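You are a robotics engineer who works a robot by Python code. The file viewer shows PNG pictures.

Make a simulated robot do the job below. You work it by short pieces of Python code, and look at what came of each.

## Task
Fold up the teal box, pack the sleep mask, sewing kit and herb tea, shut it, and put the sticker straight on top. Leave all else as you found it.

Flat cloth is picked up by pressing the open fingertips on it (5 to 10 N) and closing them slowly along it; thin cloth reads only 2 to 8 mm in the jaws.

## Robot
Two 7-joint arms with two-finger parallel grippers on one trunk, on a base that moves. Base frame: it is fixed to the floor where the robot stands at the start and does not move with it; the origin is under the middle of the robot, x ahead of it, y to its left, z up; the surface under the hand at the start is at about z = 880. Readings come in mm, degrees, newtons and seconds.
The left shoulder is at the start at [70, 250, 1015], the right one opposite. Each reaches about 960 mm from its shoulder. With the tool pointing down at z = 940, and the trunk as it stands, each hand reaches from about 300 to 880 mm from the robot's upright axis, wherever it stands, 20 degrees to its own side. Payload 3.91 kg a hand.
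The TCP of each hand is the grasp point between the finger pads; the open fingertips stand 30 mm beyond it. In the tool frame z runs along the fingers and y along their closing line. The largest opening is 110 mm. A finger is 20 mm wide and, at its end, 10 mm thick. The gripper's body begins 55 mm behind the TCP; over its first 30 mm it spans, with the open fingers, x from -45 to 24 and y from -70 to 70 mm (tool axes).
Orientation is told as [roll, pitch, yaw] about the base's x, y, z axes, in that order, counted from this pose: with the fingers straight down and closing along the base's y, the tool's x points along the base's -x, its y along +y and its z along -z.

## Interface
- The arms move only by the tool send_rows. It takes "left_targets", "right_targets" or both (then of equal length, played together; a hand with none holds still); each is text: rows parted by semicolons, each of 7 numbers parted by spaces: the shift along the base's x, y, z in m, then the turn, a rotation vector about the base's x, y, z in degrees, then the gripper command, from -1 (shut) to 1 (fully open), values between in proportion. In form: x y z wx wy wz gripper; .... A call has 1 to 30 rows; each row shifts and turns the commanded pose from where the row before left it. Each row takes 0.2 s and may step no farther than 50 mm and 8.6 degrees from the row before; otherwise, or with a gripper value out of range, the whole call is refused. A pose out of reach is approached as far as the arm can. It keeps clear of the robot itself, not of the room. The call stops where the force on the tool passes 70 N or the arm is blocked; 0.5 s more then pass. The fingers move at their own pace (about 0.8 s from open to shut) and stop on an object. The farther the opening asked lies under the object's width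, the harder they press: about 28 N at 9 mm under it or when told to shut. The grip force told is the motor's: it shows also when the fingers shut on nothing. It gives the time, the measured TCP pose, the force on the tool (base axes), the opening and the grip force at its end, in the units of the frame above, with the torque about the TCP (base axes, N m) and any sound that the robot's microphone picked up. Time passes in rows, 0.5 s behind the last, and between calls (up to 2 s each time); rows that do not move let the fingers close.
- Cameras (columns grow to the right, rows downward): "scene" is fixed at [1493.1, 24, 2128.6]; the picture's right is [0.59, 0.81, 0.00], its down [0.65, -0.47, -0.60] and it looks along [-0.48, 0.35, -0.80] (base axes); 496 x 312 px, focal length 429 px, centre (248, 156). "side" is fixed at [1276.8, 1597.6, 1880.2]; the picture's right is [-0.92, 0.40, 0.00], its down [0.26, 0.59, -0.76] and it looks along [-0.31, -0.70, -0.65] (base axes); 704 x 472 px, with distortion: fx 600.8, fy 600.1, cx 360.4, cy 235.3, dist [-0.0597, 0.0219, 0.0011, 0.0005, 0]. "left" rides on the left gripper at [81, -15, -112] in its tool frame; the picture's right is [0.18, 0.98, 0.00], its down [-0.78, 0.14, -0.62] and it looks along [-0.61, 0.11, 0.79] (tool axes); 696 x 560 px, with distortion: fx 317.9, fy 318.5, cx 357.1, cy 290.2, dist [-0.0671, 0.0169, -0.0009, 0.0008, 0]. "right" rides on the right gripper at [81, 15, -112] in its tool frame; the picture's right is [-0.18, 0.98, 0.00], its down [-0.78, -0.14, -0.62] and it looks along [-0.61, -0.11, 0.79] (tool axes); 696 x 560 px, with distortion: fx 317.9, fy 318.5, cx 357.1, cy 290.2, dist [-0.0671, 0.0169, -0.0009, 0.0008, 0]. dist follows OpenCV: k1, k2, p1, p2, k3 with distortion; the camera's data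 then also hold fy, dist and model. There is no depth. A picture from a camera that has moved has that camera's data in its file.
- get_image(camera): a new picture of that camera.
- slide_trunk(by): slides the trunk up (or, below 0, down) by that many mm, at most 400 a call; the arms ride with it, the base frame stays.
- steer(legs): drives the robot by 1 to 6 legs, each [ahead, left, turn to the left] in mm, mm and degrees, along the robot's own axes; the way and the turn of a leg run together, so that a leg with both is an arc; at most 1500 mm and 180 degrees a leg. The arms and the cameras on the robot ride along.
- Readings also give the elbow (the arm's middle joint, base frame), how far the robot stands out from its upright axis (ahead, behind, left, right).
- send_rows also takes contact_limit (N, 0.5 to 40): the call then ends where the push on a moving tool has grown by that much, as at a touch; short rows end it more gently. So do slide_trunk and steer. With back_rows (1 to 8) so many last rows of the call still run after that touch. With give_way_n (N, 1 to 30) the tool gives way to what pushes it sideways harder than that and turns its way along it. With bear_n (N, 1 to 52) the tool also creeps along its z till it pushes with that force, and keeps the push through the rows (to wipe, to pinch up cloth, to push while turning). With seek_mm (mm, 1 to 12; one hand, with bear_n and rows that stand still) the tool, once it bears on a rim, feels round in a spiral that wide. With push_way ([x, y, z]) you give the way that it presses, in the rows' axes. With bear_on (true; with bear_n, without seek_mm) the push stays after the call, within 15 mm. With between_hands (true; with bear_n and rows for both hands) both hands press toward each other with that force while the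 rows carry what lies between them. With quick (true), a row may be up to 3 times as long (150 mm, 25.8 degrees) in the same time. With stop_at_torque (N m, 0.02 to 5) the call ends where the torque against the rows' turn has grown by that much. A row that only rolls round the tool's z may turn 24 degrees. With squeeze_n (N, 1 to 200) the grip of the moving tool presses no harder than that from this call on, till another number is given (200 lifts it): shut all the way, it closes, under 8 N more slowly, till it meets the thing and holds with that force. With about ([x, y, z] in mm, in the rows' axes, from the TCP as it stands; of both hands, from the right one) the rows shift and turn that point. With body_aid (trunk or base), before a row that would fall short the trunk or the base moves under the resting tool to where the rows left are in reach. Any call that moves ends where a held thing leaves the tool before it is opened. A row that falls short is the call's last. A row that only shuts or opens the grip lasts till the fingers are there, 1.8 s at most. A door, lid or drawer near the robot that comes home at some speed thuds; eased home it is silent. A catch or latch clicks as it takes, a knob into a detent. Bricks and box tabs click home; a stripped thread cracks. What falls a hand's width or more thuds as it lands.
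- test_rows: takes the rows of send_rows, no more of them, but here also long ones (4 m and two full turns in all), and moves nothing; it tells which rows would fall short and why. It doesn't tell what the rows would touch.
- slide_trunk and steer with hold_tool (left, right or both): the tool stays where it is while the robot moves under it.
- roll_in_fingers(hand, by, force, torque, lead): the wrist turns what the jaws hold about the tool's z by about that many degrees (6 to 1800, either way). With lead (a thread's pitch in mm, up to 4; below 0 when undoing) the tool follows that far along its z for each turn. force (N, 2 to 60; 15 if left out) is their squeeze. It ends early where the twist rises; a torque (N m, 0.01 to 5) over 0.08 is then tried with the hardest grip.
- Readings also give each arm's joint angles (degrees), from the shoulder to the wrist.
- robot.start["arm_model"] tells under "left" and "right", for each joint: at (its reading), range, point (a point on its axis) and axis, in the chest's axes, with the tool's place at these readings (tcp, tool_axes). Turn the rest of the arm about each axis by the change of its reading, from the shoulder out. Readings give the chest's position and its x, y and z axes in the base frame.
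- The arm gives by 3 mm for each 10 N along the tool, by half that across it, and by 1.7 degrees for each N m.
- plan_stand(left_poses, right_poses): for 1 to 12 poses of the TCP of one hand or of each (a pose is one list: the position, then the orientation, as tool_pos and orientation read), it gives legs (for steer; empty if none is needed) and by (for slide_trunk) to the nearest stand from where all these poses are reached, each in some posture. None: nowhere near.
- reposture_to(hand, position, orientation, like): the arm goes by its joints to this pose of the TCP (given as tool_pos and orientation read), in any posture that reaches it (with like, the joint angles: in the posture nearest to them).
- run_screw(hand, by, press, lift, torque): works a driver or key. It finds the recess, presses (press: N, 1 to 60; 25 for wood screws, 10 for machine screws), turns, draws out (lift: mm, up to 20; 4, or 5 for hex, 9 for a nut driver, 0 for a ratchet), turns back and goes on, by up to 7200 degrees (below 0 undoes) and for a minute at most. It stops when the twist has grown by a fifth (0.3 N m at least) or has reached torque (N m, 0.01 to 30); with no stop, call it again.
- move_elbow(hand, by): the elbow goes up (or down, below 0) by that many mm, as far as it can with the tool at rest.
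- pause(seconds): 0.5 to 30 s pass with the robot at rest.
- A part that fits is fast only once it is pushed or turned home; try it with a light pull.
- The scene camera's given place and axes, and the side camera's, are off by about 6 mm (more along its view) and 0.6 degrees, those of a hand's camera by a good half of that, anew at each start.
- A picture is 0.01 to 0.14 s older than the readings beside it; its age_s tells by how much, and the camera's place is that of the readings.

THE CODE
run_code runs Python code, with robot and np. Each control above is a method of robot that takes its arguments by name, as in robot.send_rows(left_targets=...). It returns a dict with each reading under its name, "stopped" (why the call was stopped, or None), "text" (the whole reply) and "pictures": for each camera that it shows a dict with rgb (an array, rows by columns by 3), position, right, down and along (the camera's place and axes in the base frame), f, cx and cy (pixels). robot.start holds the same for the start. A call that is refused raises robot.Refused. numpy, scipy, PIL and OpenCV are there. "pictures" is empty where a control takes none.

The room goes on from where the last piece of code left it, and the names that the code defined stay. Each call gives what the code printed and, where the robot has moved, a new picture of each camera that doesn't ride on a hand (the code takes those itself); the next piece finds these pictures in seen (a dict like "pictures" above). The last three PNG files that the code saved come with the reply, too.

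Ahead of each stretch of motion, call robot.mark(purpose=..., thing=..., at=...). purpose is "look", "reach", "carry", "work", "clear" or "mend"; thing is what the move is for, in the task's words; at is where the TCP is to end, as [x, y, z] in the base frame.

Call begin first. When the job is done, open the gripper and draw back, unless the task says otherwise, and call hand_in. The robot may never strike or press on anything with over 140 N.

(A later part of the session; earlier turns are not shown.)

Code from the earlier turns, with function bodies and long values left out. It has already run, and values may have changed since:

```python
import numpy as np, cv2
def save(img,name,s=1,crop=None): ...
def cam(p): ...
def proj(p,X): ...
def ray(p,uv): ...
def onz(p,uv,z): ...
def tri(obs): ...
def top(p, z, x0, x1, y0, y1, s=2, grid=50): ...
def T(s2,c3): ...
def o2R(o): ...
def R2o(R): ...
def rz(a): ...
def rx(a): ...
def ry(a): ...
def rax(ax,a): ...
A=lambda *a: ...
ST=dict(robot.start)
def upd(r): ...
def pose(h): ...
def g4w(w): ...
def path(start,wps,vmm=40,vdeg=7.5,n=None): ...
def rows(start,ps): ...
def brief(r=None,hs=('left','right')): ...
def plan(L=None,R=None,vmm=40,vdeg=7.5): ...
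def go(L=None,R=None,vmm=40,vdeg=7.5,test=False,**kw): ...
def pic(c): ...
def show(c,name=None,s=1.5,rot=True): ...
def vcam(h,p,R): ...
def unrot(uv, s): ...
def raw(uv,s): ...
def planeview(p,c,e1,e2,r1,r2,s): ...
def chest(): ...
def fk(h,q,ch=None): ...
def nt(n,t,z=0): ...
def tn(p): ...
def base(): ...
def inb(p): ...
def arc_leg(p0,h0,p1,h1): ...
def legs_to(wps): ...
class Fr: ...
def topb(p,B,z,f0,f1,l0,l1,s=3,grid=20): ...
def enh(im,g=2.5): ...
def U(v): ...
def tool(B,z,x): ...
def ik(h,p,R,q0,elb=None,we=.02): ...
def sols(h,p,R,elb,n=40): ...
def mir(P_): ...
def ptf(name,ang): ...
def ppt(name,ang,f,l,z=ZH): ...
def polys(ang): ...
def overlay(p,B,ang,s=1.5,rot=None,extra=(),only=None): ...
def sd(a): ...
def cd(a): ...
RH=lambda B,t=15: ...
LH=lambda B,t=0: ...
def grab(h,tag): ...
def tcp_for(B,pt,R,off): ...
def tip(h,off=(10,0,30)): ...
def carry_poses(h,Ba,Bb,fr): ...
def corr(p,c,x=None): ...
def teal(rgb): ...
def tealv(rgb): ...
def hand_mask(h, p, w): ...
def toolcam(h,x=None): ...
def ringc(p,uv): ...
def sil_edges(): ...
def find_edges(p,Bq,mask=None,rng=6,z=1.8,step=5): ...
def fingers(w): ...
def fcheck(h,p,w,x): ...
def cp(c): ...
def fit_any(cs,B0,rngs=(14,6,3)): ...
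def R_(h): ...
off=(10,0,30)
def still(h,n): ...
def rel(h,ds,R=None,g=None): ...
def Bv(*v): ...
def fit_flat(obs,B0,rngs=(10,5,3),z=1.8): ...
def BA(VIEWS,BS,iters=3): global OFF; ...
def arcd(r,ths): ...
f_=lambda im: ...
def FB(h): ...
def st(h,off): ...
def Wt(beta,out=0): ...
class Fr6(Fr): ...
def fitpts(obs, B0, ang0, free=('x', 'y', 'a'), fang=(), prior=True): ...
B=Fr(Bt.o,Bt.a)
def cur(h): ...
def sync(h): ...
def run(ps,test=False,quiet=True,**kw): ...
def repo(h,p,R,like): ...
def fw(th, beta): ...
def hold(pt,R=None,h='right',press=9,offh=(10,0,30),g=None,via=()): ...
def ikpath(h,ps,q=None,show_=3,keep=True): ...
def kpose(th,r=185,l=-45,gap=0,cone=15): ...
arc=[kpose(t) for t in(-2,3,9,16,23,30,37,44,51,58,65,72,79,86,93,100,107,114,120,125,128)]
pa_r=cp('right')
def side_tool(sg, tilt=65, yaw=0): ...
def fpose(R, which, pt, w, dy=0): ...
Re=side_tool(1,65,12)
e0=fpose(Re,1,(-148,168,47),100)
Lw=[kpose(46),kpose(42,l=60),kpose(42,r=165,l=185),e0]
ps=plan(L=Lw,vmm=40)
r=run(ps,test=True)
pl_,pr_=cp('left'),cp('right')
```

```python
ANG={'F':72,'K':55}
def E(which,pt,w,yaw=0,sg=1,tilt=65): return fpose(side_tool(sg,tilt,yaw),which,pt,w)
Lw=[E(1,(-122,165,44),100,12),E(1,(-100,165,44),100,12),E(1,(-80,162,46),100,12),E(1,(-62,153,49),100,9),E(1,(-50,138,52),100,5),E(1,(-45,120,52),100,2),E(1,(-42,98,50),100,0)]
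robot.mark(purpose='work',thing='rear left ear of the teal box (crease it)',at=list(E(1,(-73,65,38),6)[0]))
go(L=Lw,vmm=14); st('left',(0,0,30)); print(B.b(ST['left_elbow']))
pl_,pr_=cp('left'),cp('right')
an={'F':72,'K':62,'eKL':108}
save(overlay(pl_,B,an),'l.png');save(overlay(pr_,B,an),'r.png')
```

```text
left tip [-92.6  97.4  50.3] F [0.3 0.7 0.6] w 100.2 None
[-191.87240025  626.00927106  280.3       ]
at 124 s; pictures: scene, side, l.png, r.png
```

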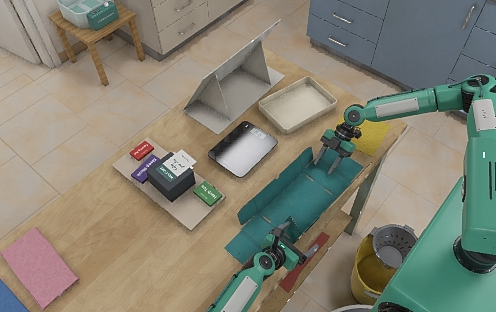

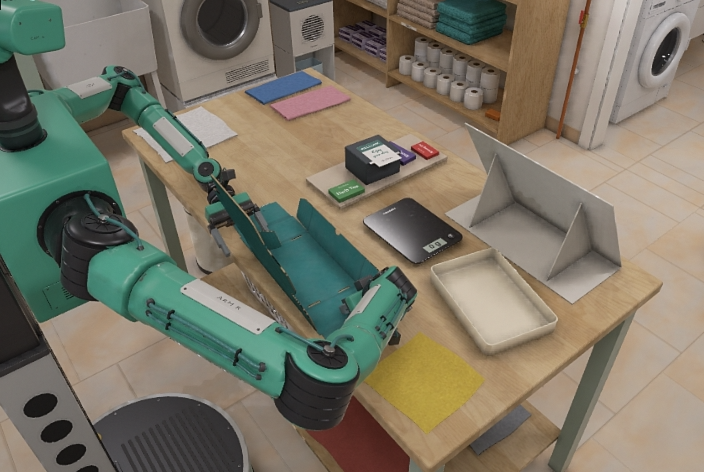

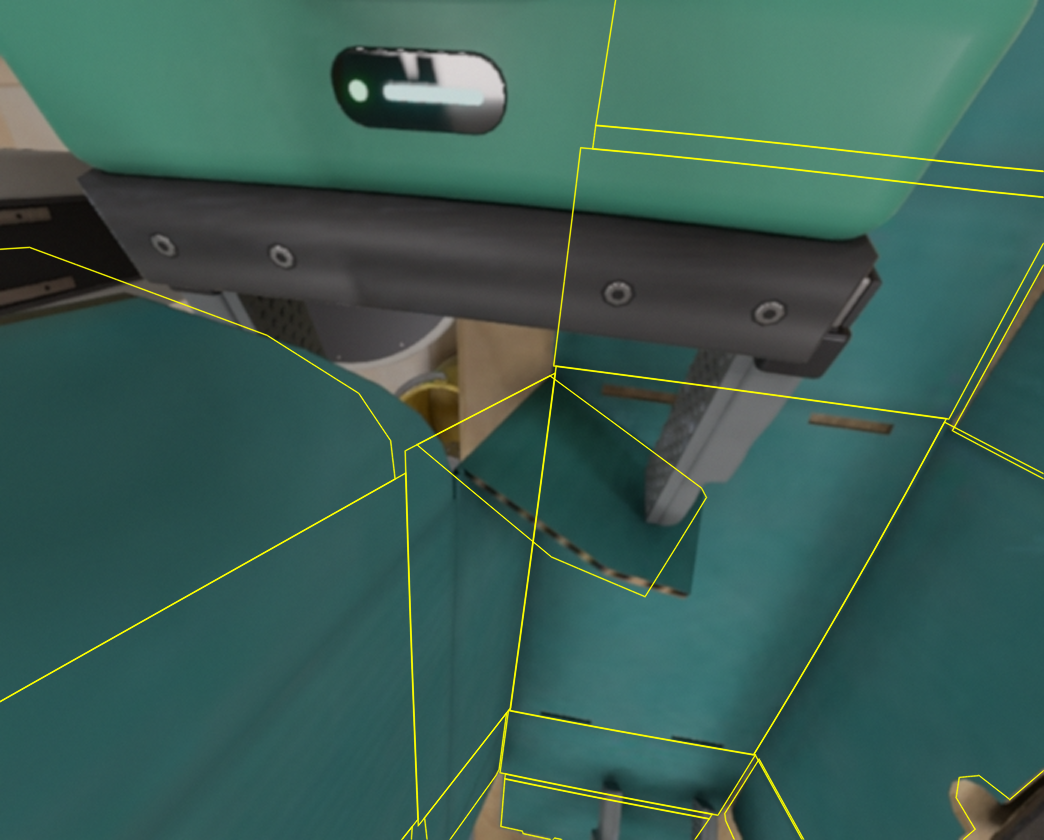

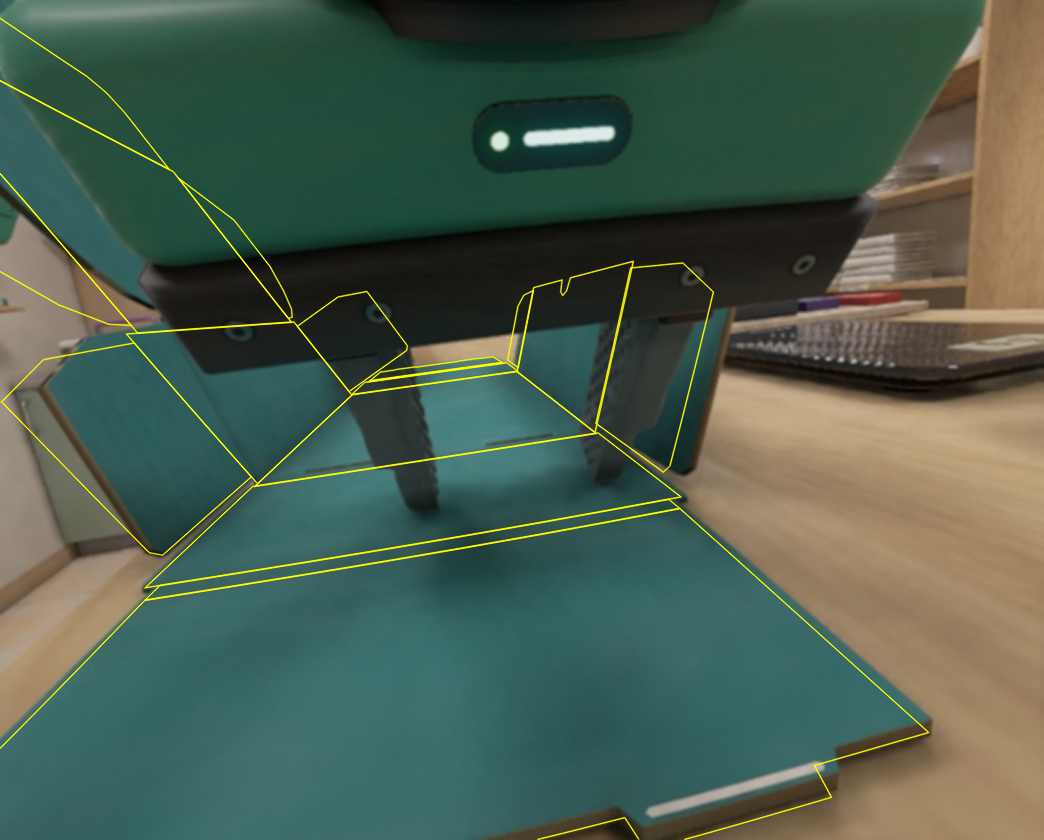

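```python
Lw=[E(1,(-38,92,47),62,tilt=72),E(1,(-38,84,45),44,tilt=78),E(1,(-44,74,45),37,tilt=78),E(1,(-58,72,45),22,tilt=78)]
go(L=Lw,vmm=8,vdeg=4,squeeze_n=6); st('left',(0,0,30)); print(ST['left_grip_force'])
pl_=cp('left'); save(overlay(pl_,B,{'F':72,'K':88,'eKL':152}),'a.png')
c=E(1,(-73.5,72,45),6,tilt=78)
run({'left':path(cur('left'),[(c[0],c[1],-1)],3,n=4)+[(c[0],c[1],-1)]*4}); st('left',(0,0,30)); print(ST['left_grip_force'])
pl_,pr_=cp('left'),cp('right')
an={'F':72,'K':90,'eKL':170}
save(overlay(pl_,B,an),'l.png');save(overlay(pr_,B,an),'r.png')
```

```text
left tip [-69.3  72.2  46.2] F [0.5 0.7 1. ] w 73.4 None
0.0
left tip [-76.3  72.7  44.2] F [-0.1  0.2  1.8] w 34.1 None
0.9
at 129 s; pictures: scene, side, a.png, l.png, r.png
```

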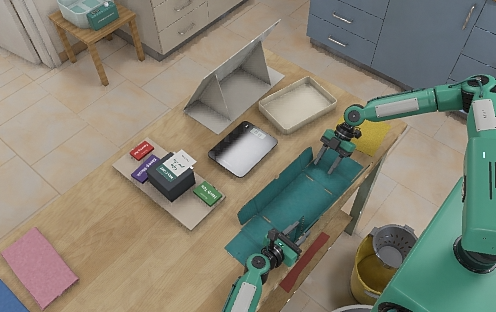

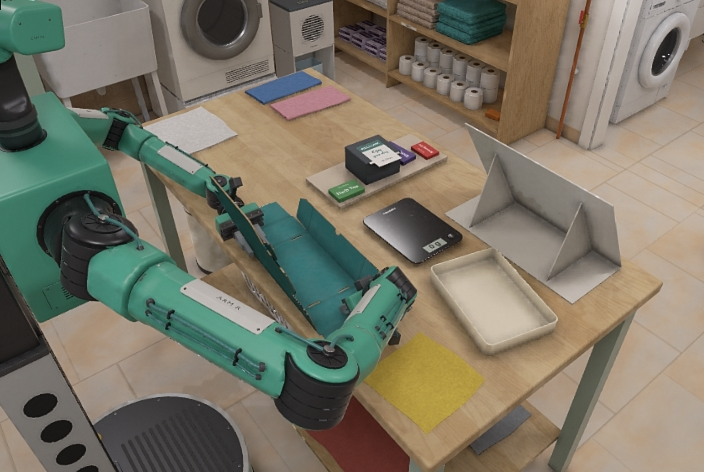

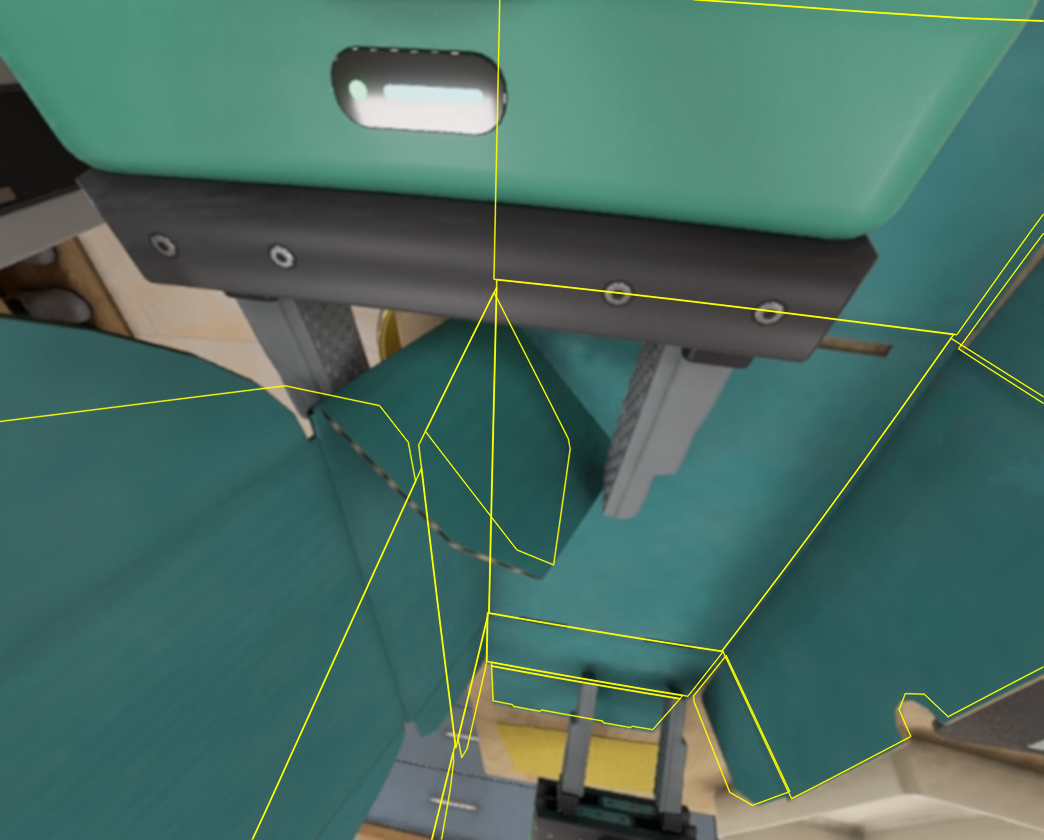

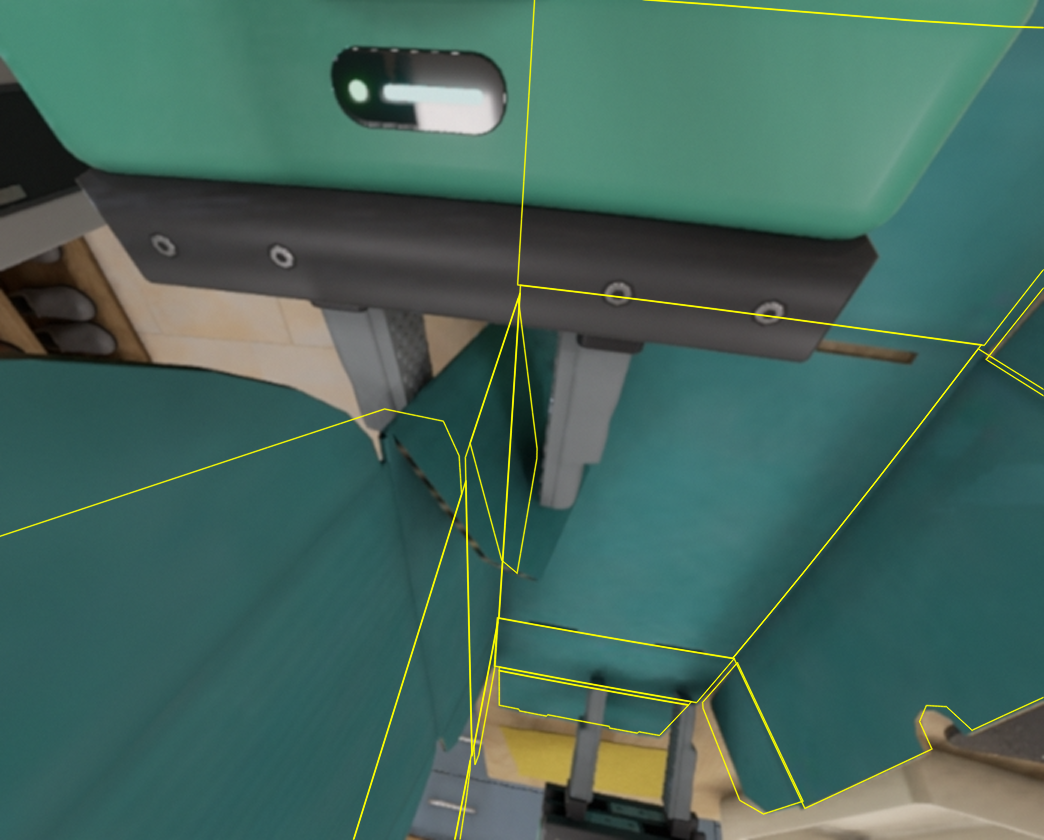

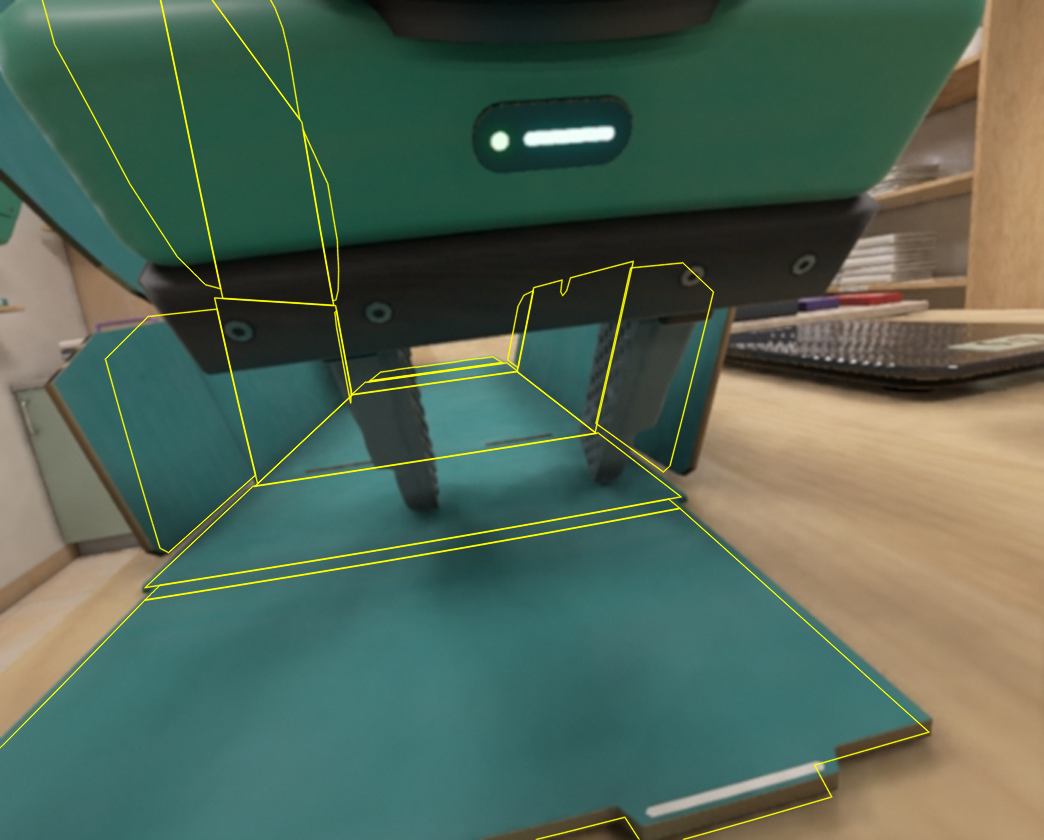

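```python
run({'left':still('left',9)}); st('left',(0,0,30)); print(ST['left_grip_force'])
pl_,pr_=cp('left'),cp('right')
save(overlay(pl_,B,an,only=[]),'l.png')
```

```text
left tip [-75.   72.8  44.8] F [ 3.2 -0.9  0.9] w 8.7 None
10.8
at 131 s; pictures: scene, side, l.png
```

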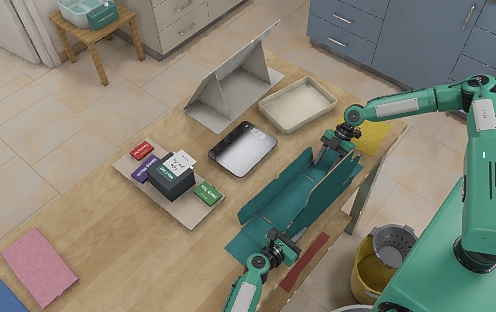

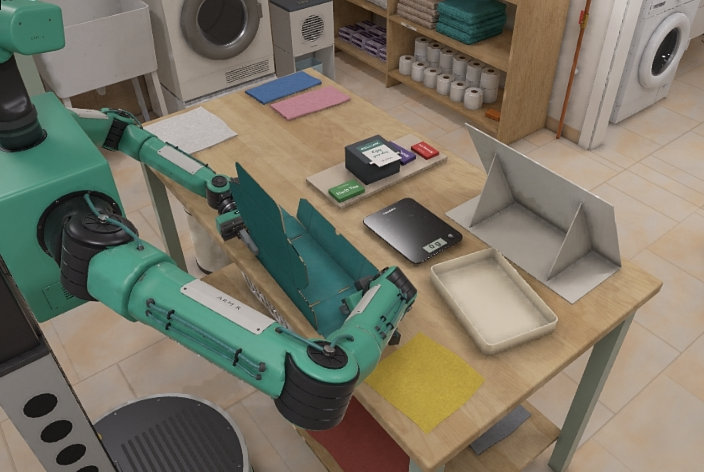

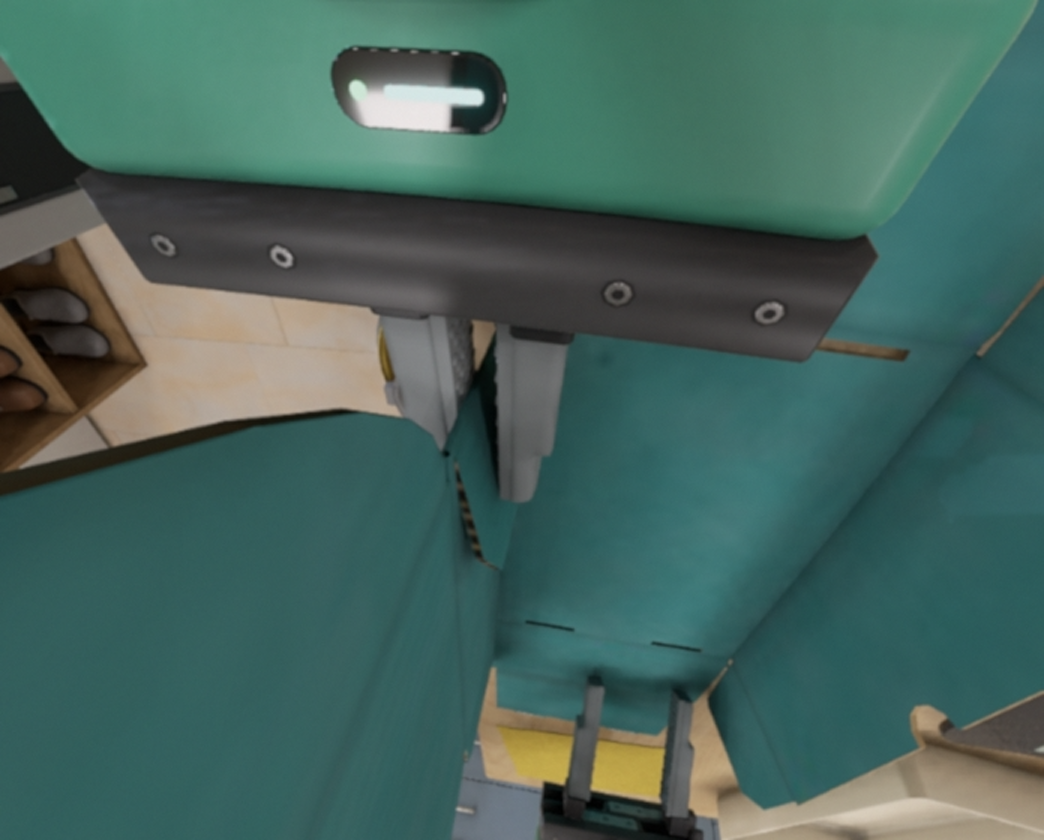

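```python
robot.mark(purpose='reach',thing='front left ear of the teal box',at=list(E(-1,(116,165,44),30,-12)[0]))
Lw=[E(1,(-56,76,45),50,tilt=78),E(1,(-50,125,48),70,tilt=74),E(1,(-40,190,52),70,tilt=68),E(-1,(60,212,50),30,-6),E(-1,(112,208,46),30,-12),E(-1,(116,168,44),30,-12)]
ps=plan(L=Lw,vmm=26,vdeg=6); r=run(ps,test=True)
if 'every row' in r['text']: run(ps,squeeze_n=200)
print(B.b(ST['left_elbow']),ST['left_joint angles']); st('left',(0,0,30))
pl_,pr_=cp('left'),cp('right')
an={'F':72,'K':55,'eKL':86}
save(overlay(pl_,B,an),'l.png');save(overlay(pr_,B,an),'r.png')
sc=cp('scene'); save(overlay(sc,B,an,6)[800:1750,1250:2450],'a.png')
```

```text
15 rows; every row is in reach
[-139.57651477  534.46397974  233.7       ] [64.5, 28.3, -81.9, 63.7, 139.8, -65.8, 85.8]
left tip [130.7 164.1  42.6] F [0.9 0.5 0.8] w 30.4 None
at 135 s; pictures: scene, side, l.png, r.png, a.png
```

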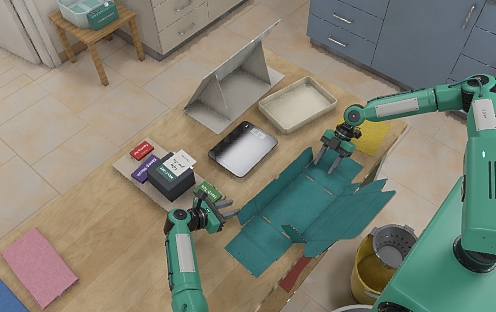

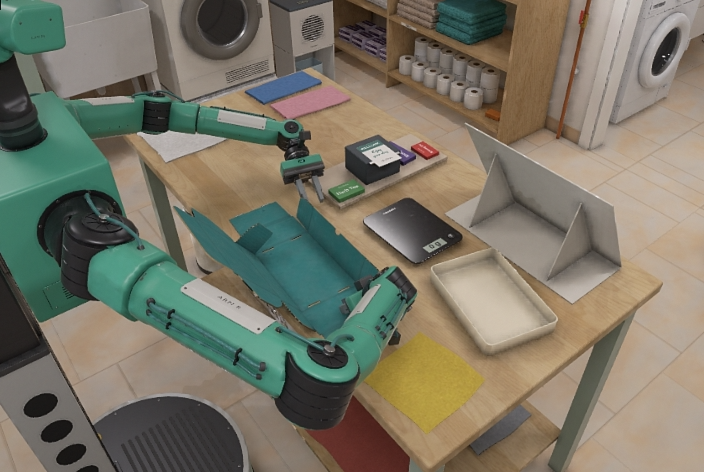

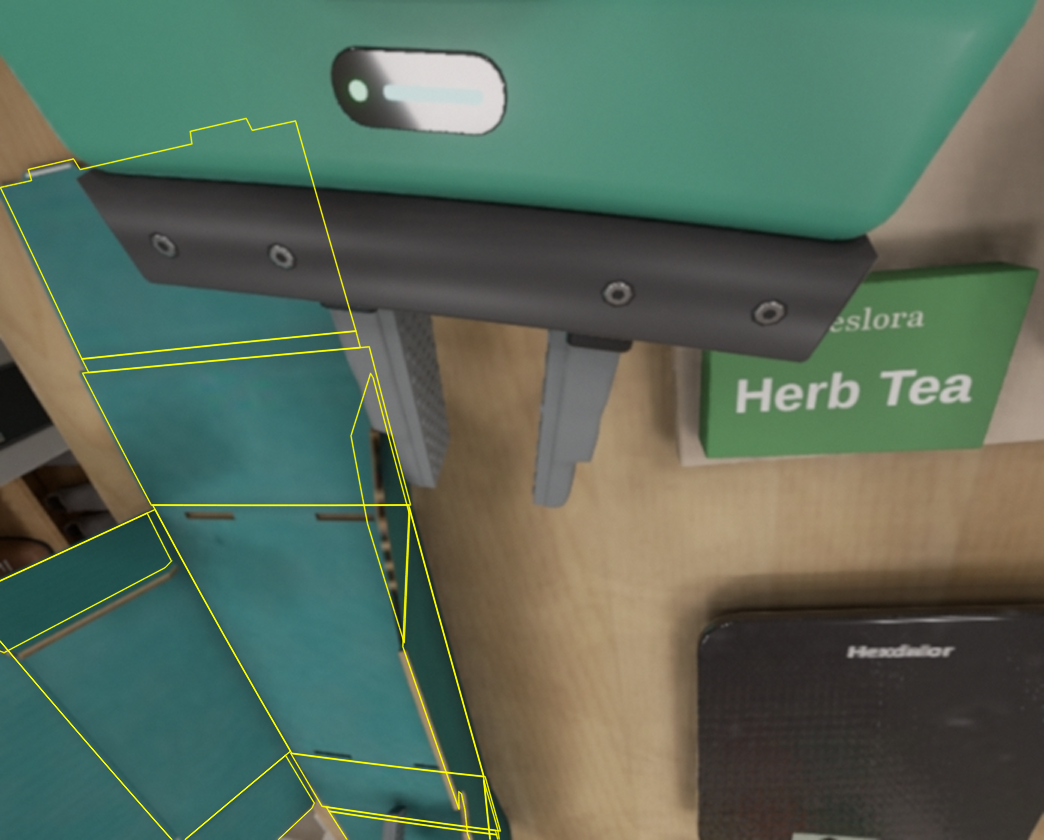

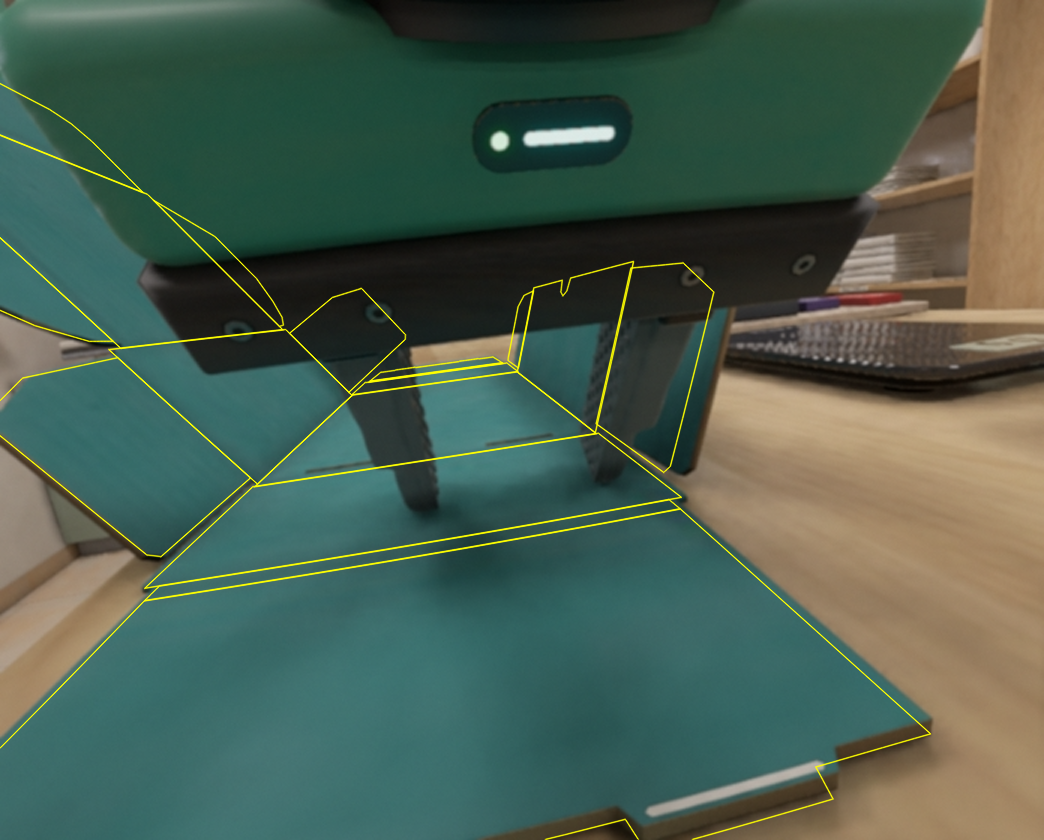

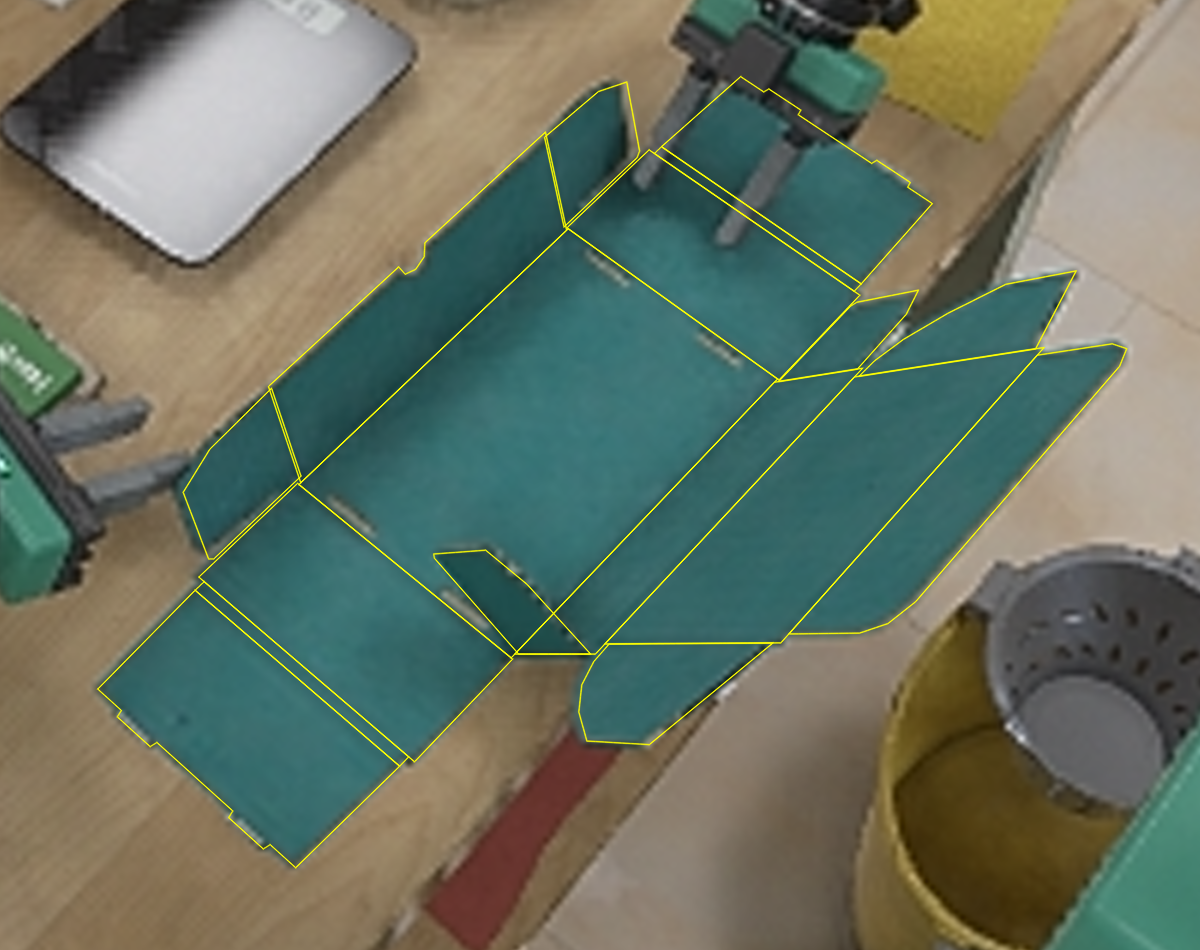

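```python
ANG={'F':72,'K':55,'eKL':88}
robot.mark(purpose='work',thing='front left ear of the teal box (crease it)',at=list(E(-1,(72,72,45),8)[0]))
Lw=[E(-1,(92,165,44),40,-12),E(-1,(72,162,46),55,-12),E(-1,(54,153,48),70,-9),E(-1,(42,138,49),80,-5),E(-1,(37,120,49),80,-2),E(-1,(35,98,48),80,0)]
go(L=Lw,vmm=14); st('left',(0,0,30))
pl_=cp('left'); save(overlay(pl_,B,dict(ANG,F=82,eFL=110)),'a.png')
```

```text
left tip [74.5 98.1 48.7] F [0.4 1.2 0.7] w 80.0 None
at 137 s; pictures: scene, side, a.png
```

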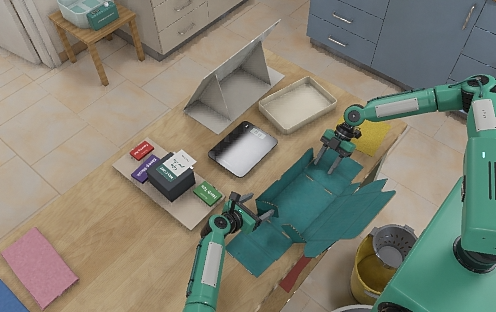

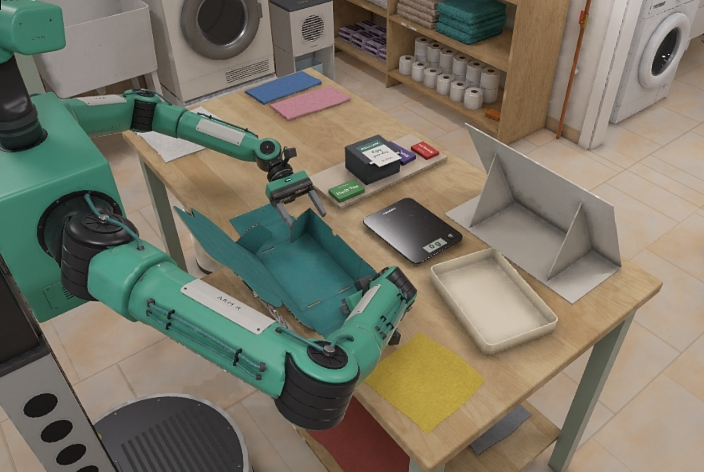

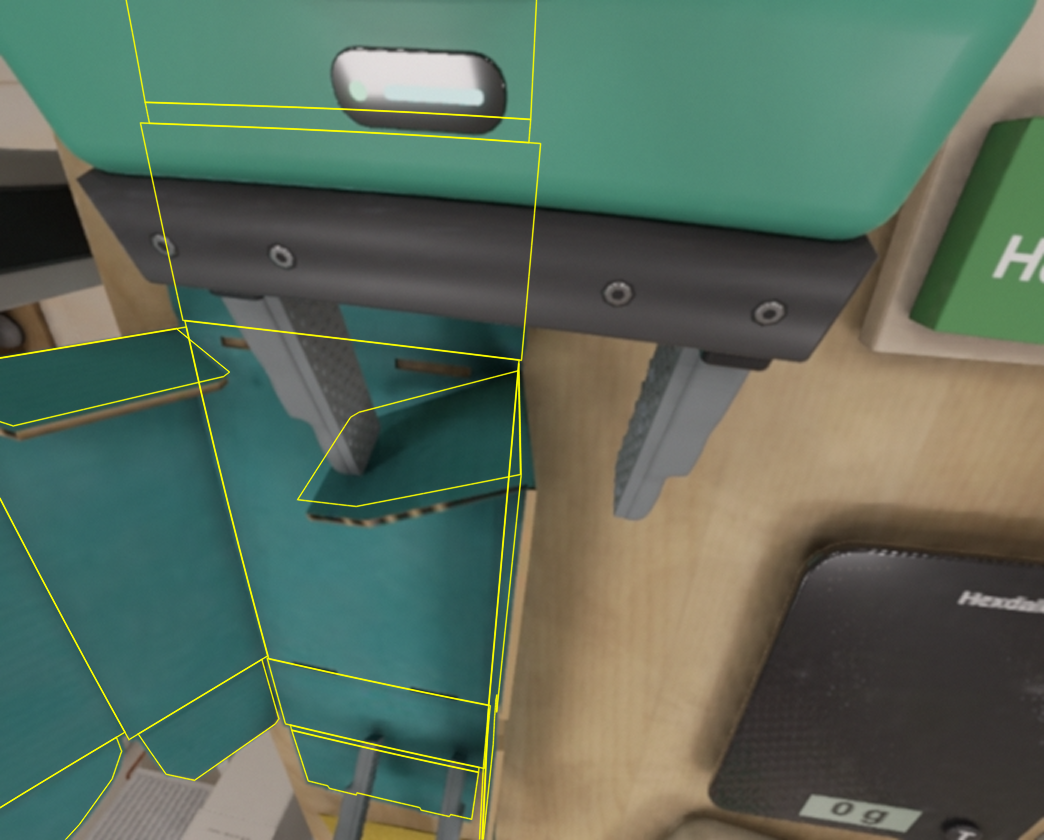

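```python
Lw=[E(-1,(36,90,46),62),E(-1,(39,80,44),46),E(-1,(48,72,42),33),E(-1,(60,70,42),20),E(-1,(72.5,70,42),7)]
ps=plan(L=Lw,vmm=7); ps['left']+=[ps['left'][-1]]*2; run(ps); st('left',(0,0,30)); print(ST['left_grip_force'])
pa=cp('left'); save(overlay(pa,B,dict(ANG,F=90,eFL=172),only=[]),'a.png')
Rp=side_tool(1,76)
def EP(cf,l,z,w,sg=1,tilt=76): R=side_tool(sg,tilt); return (tcp_for(B,(cf,l,z),R,(-10,0,30)),R,g4w(w))
robot.mark(purpose='reach',thing='left ears of the teal box (hold both walls upright)',at=list(EP(0,92,72,50)[0]))
Lw=[E(-1,(55,76,44),50),E(-1,(45,125,52),70),E(-1,(20,160,80),85,tilt=70),EP(-3,140,112,88),EP(-3,92,104,88)]
ps=plan(L=Lw,vmm=24,vdeg=6); r=run(ps,test=True)
if 'every row' in r['text']: run(ps)
print(B.b(ST['left_elbow']),ST['left_joint angles']); st('left',(-10,0,30))
pl_,sc=cp('left'),cp('scene'); ANG['eFL']=88
save(overlay(pl_,B,ANG),'l.png'); save(overlay(sc,B,ANG,6)[800:1750,1250:2450],'b.png')
```

```text
left tip [75.  70.7 41.9] F [-0.6  3.3  1.6] w 9.3 None
4.9
10 rows; every row is in reach
[-206.09225625  610.86048579  222.6       ] [57.9, 41.3, -81.7, 104.1, 137.9, -30.9, 100.0]
left tip [ -2.5  93.3 103.9] F [0.5 0.3 0. ] w 87.7 None
at 141 s; pictures: scene, side, a.png, l.png, b.png
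```

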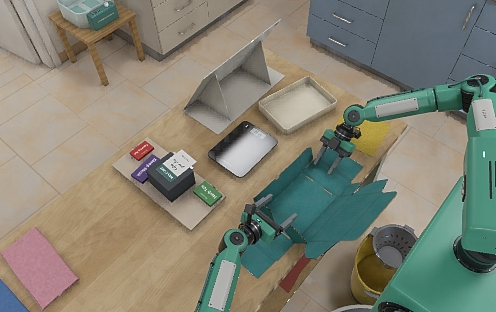

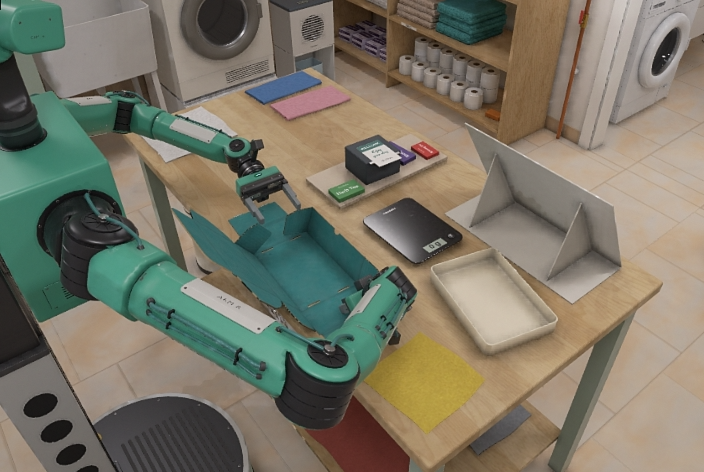

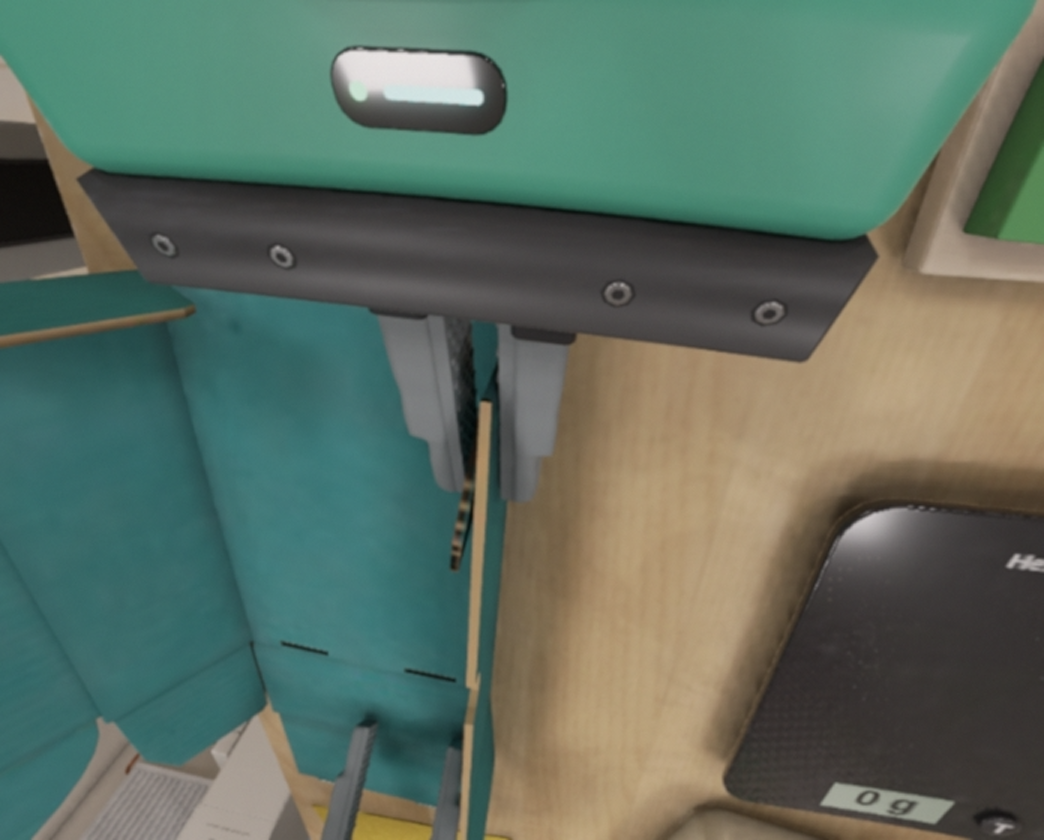

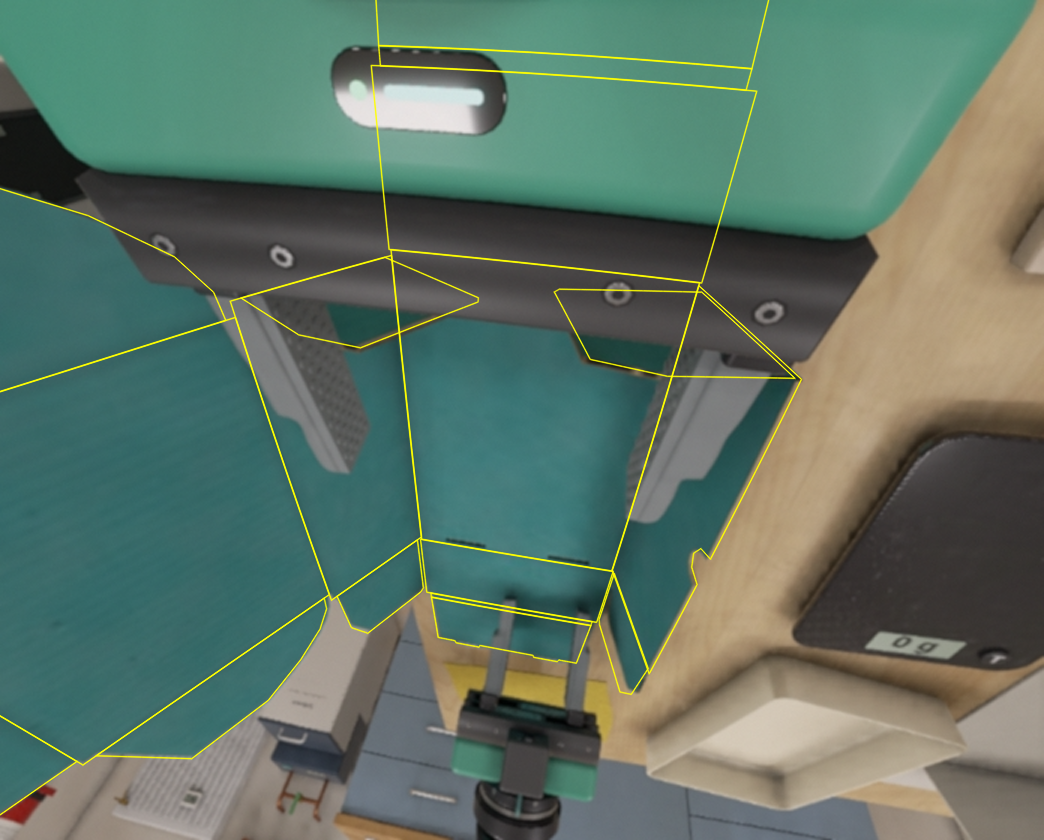

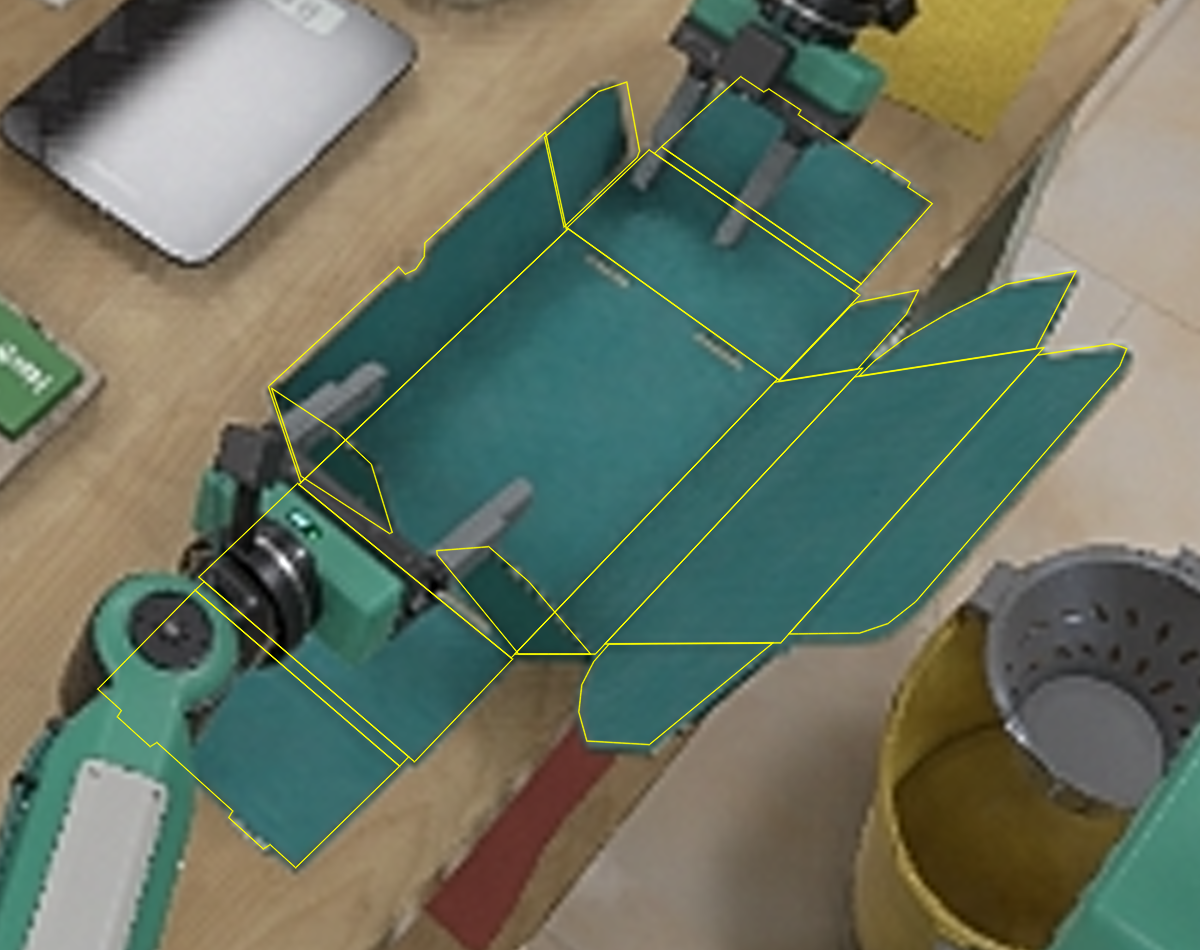

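```python
robot.mark(purpose='work',thing='left ears of the teal box (hold both walls upright)',at=list(EP(0,92,64,0,tilt=83)[0]))
seq=[(95,101),(95,96),(84,92),(71,89),(58,86.5),(45,83),(33,79),(22,75.5),(12,72.5),(4,70.5),(2,69.5),(2,69.5)]
run({'left':[EP(0,92,z-2.7,w,tilt=min(83,79+3*i)) for i,(w,z) in enumerate(seq)]}); st('left',(-10,0,30))
pl_,sc=cp('left'),cp('scene'); an=dict(ANG,F=88,K=88)
save(overlay(pl_,B,an),'l.png'); save(overlay(sc,B,an,6)[700:1750,1250:2450],'b.png'); save(overlay(cp('right'),B,an),'r.png')
```

```text
left tip [ 1.  93.7 65.7] F [-0.7  0.3 -0.5] w 0.1 None
at 144 s; pictures: scene, side, l.png, b.png, r.png
```

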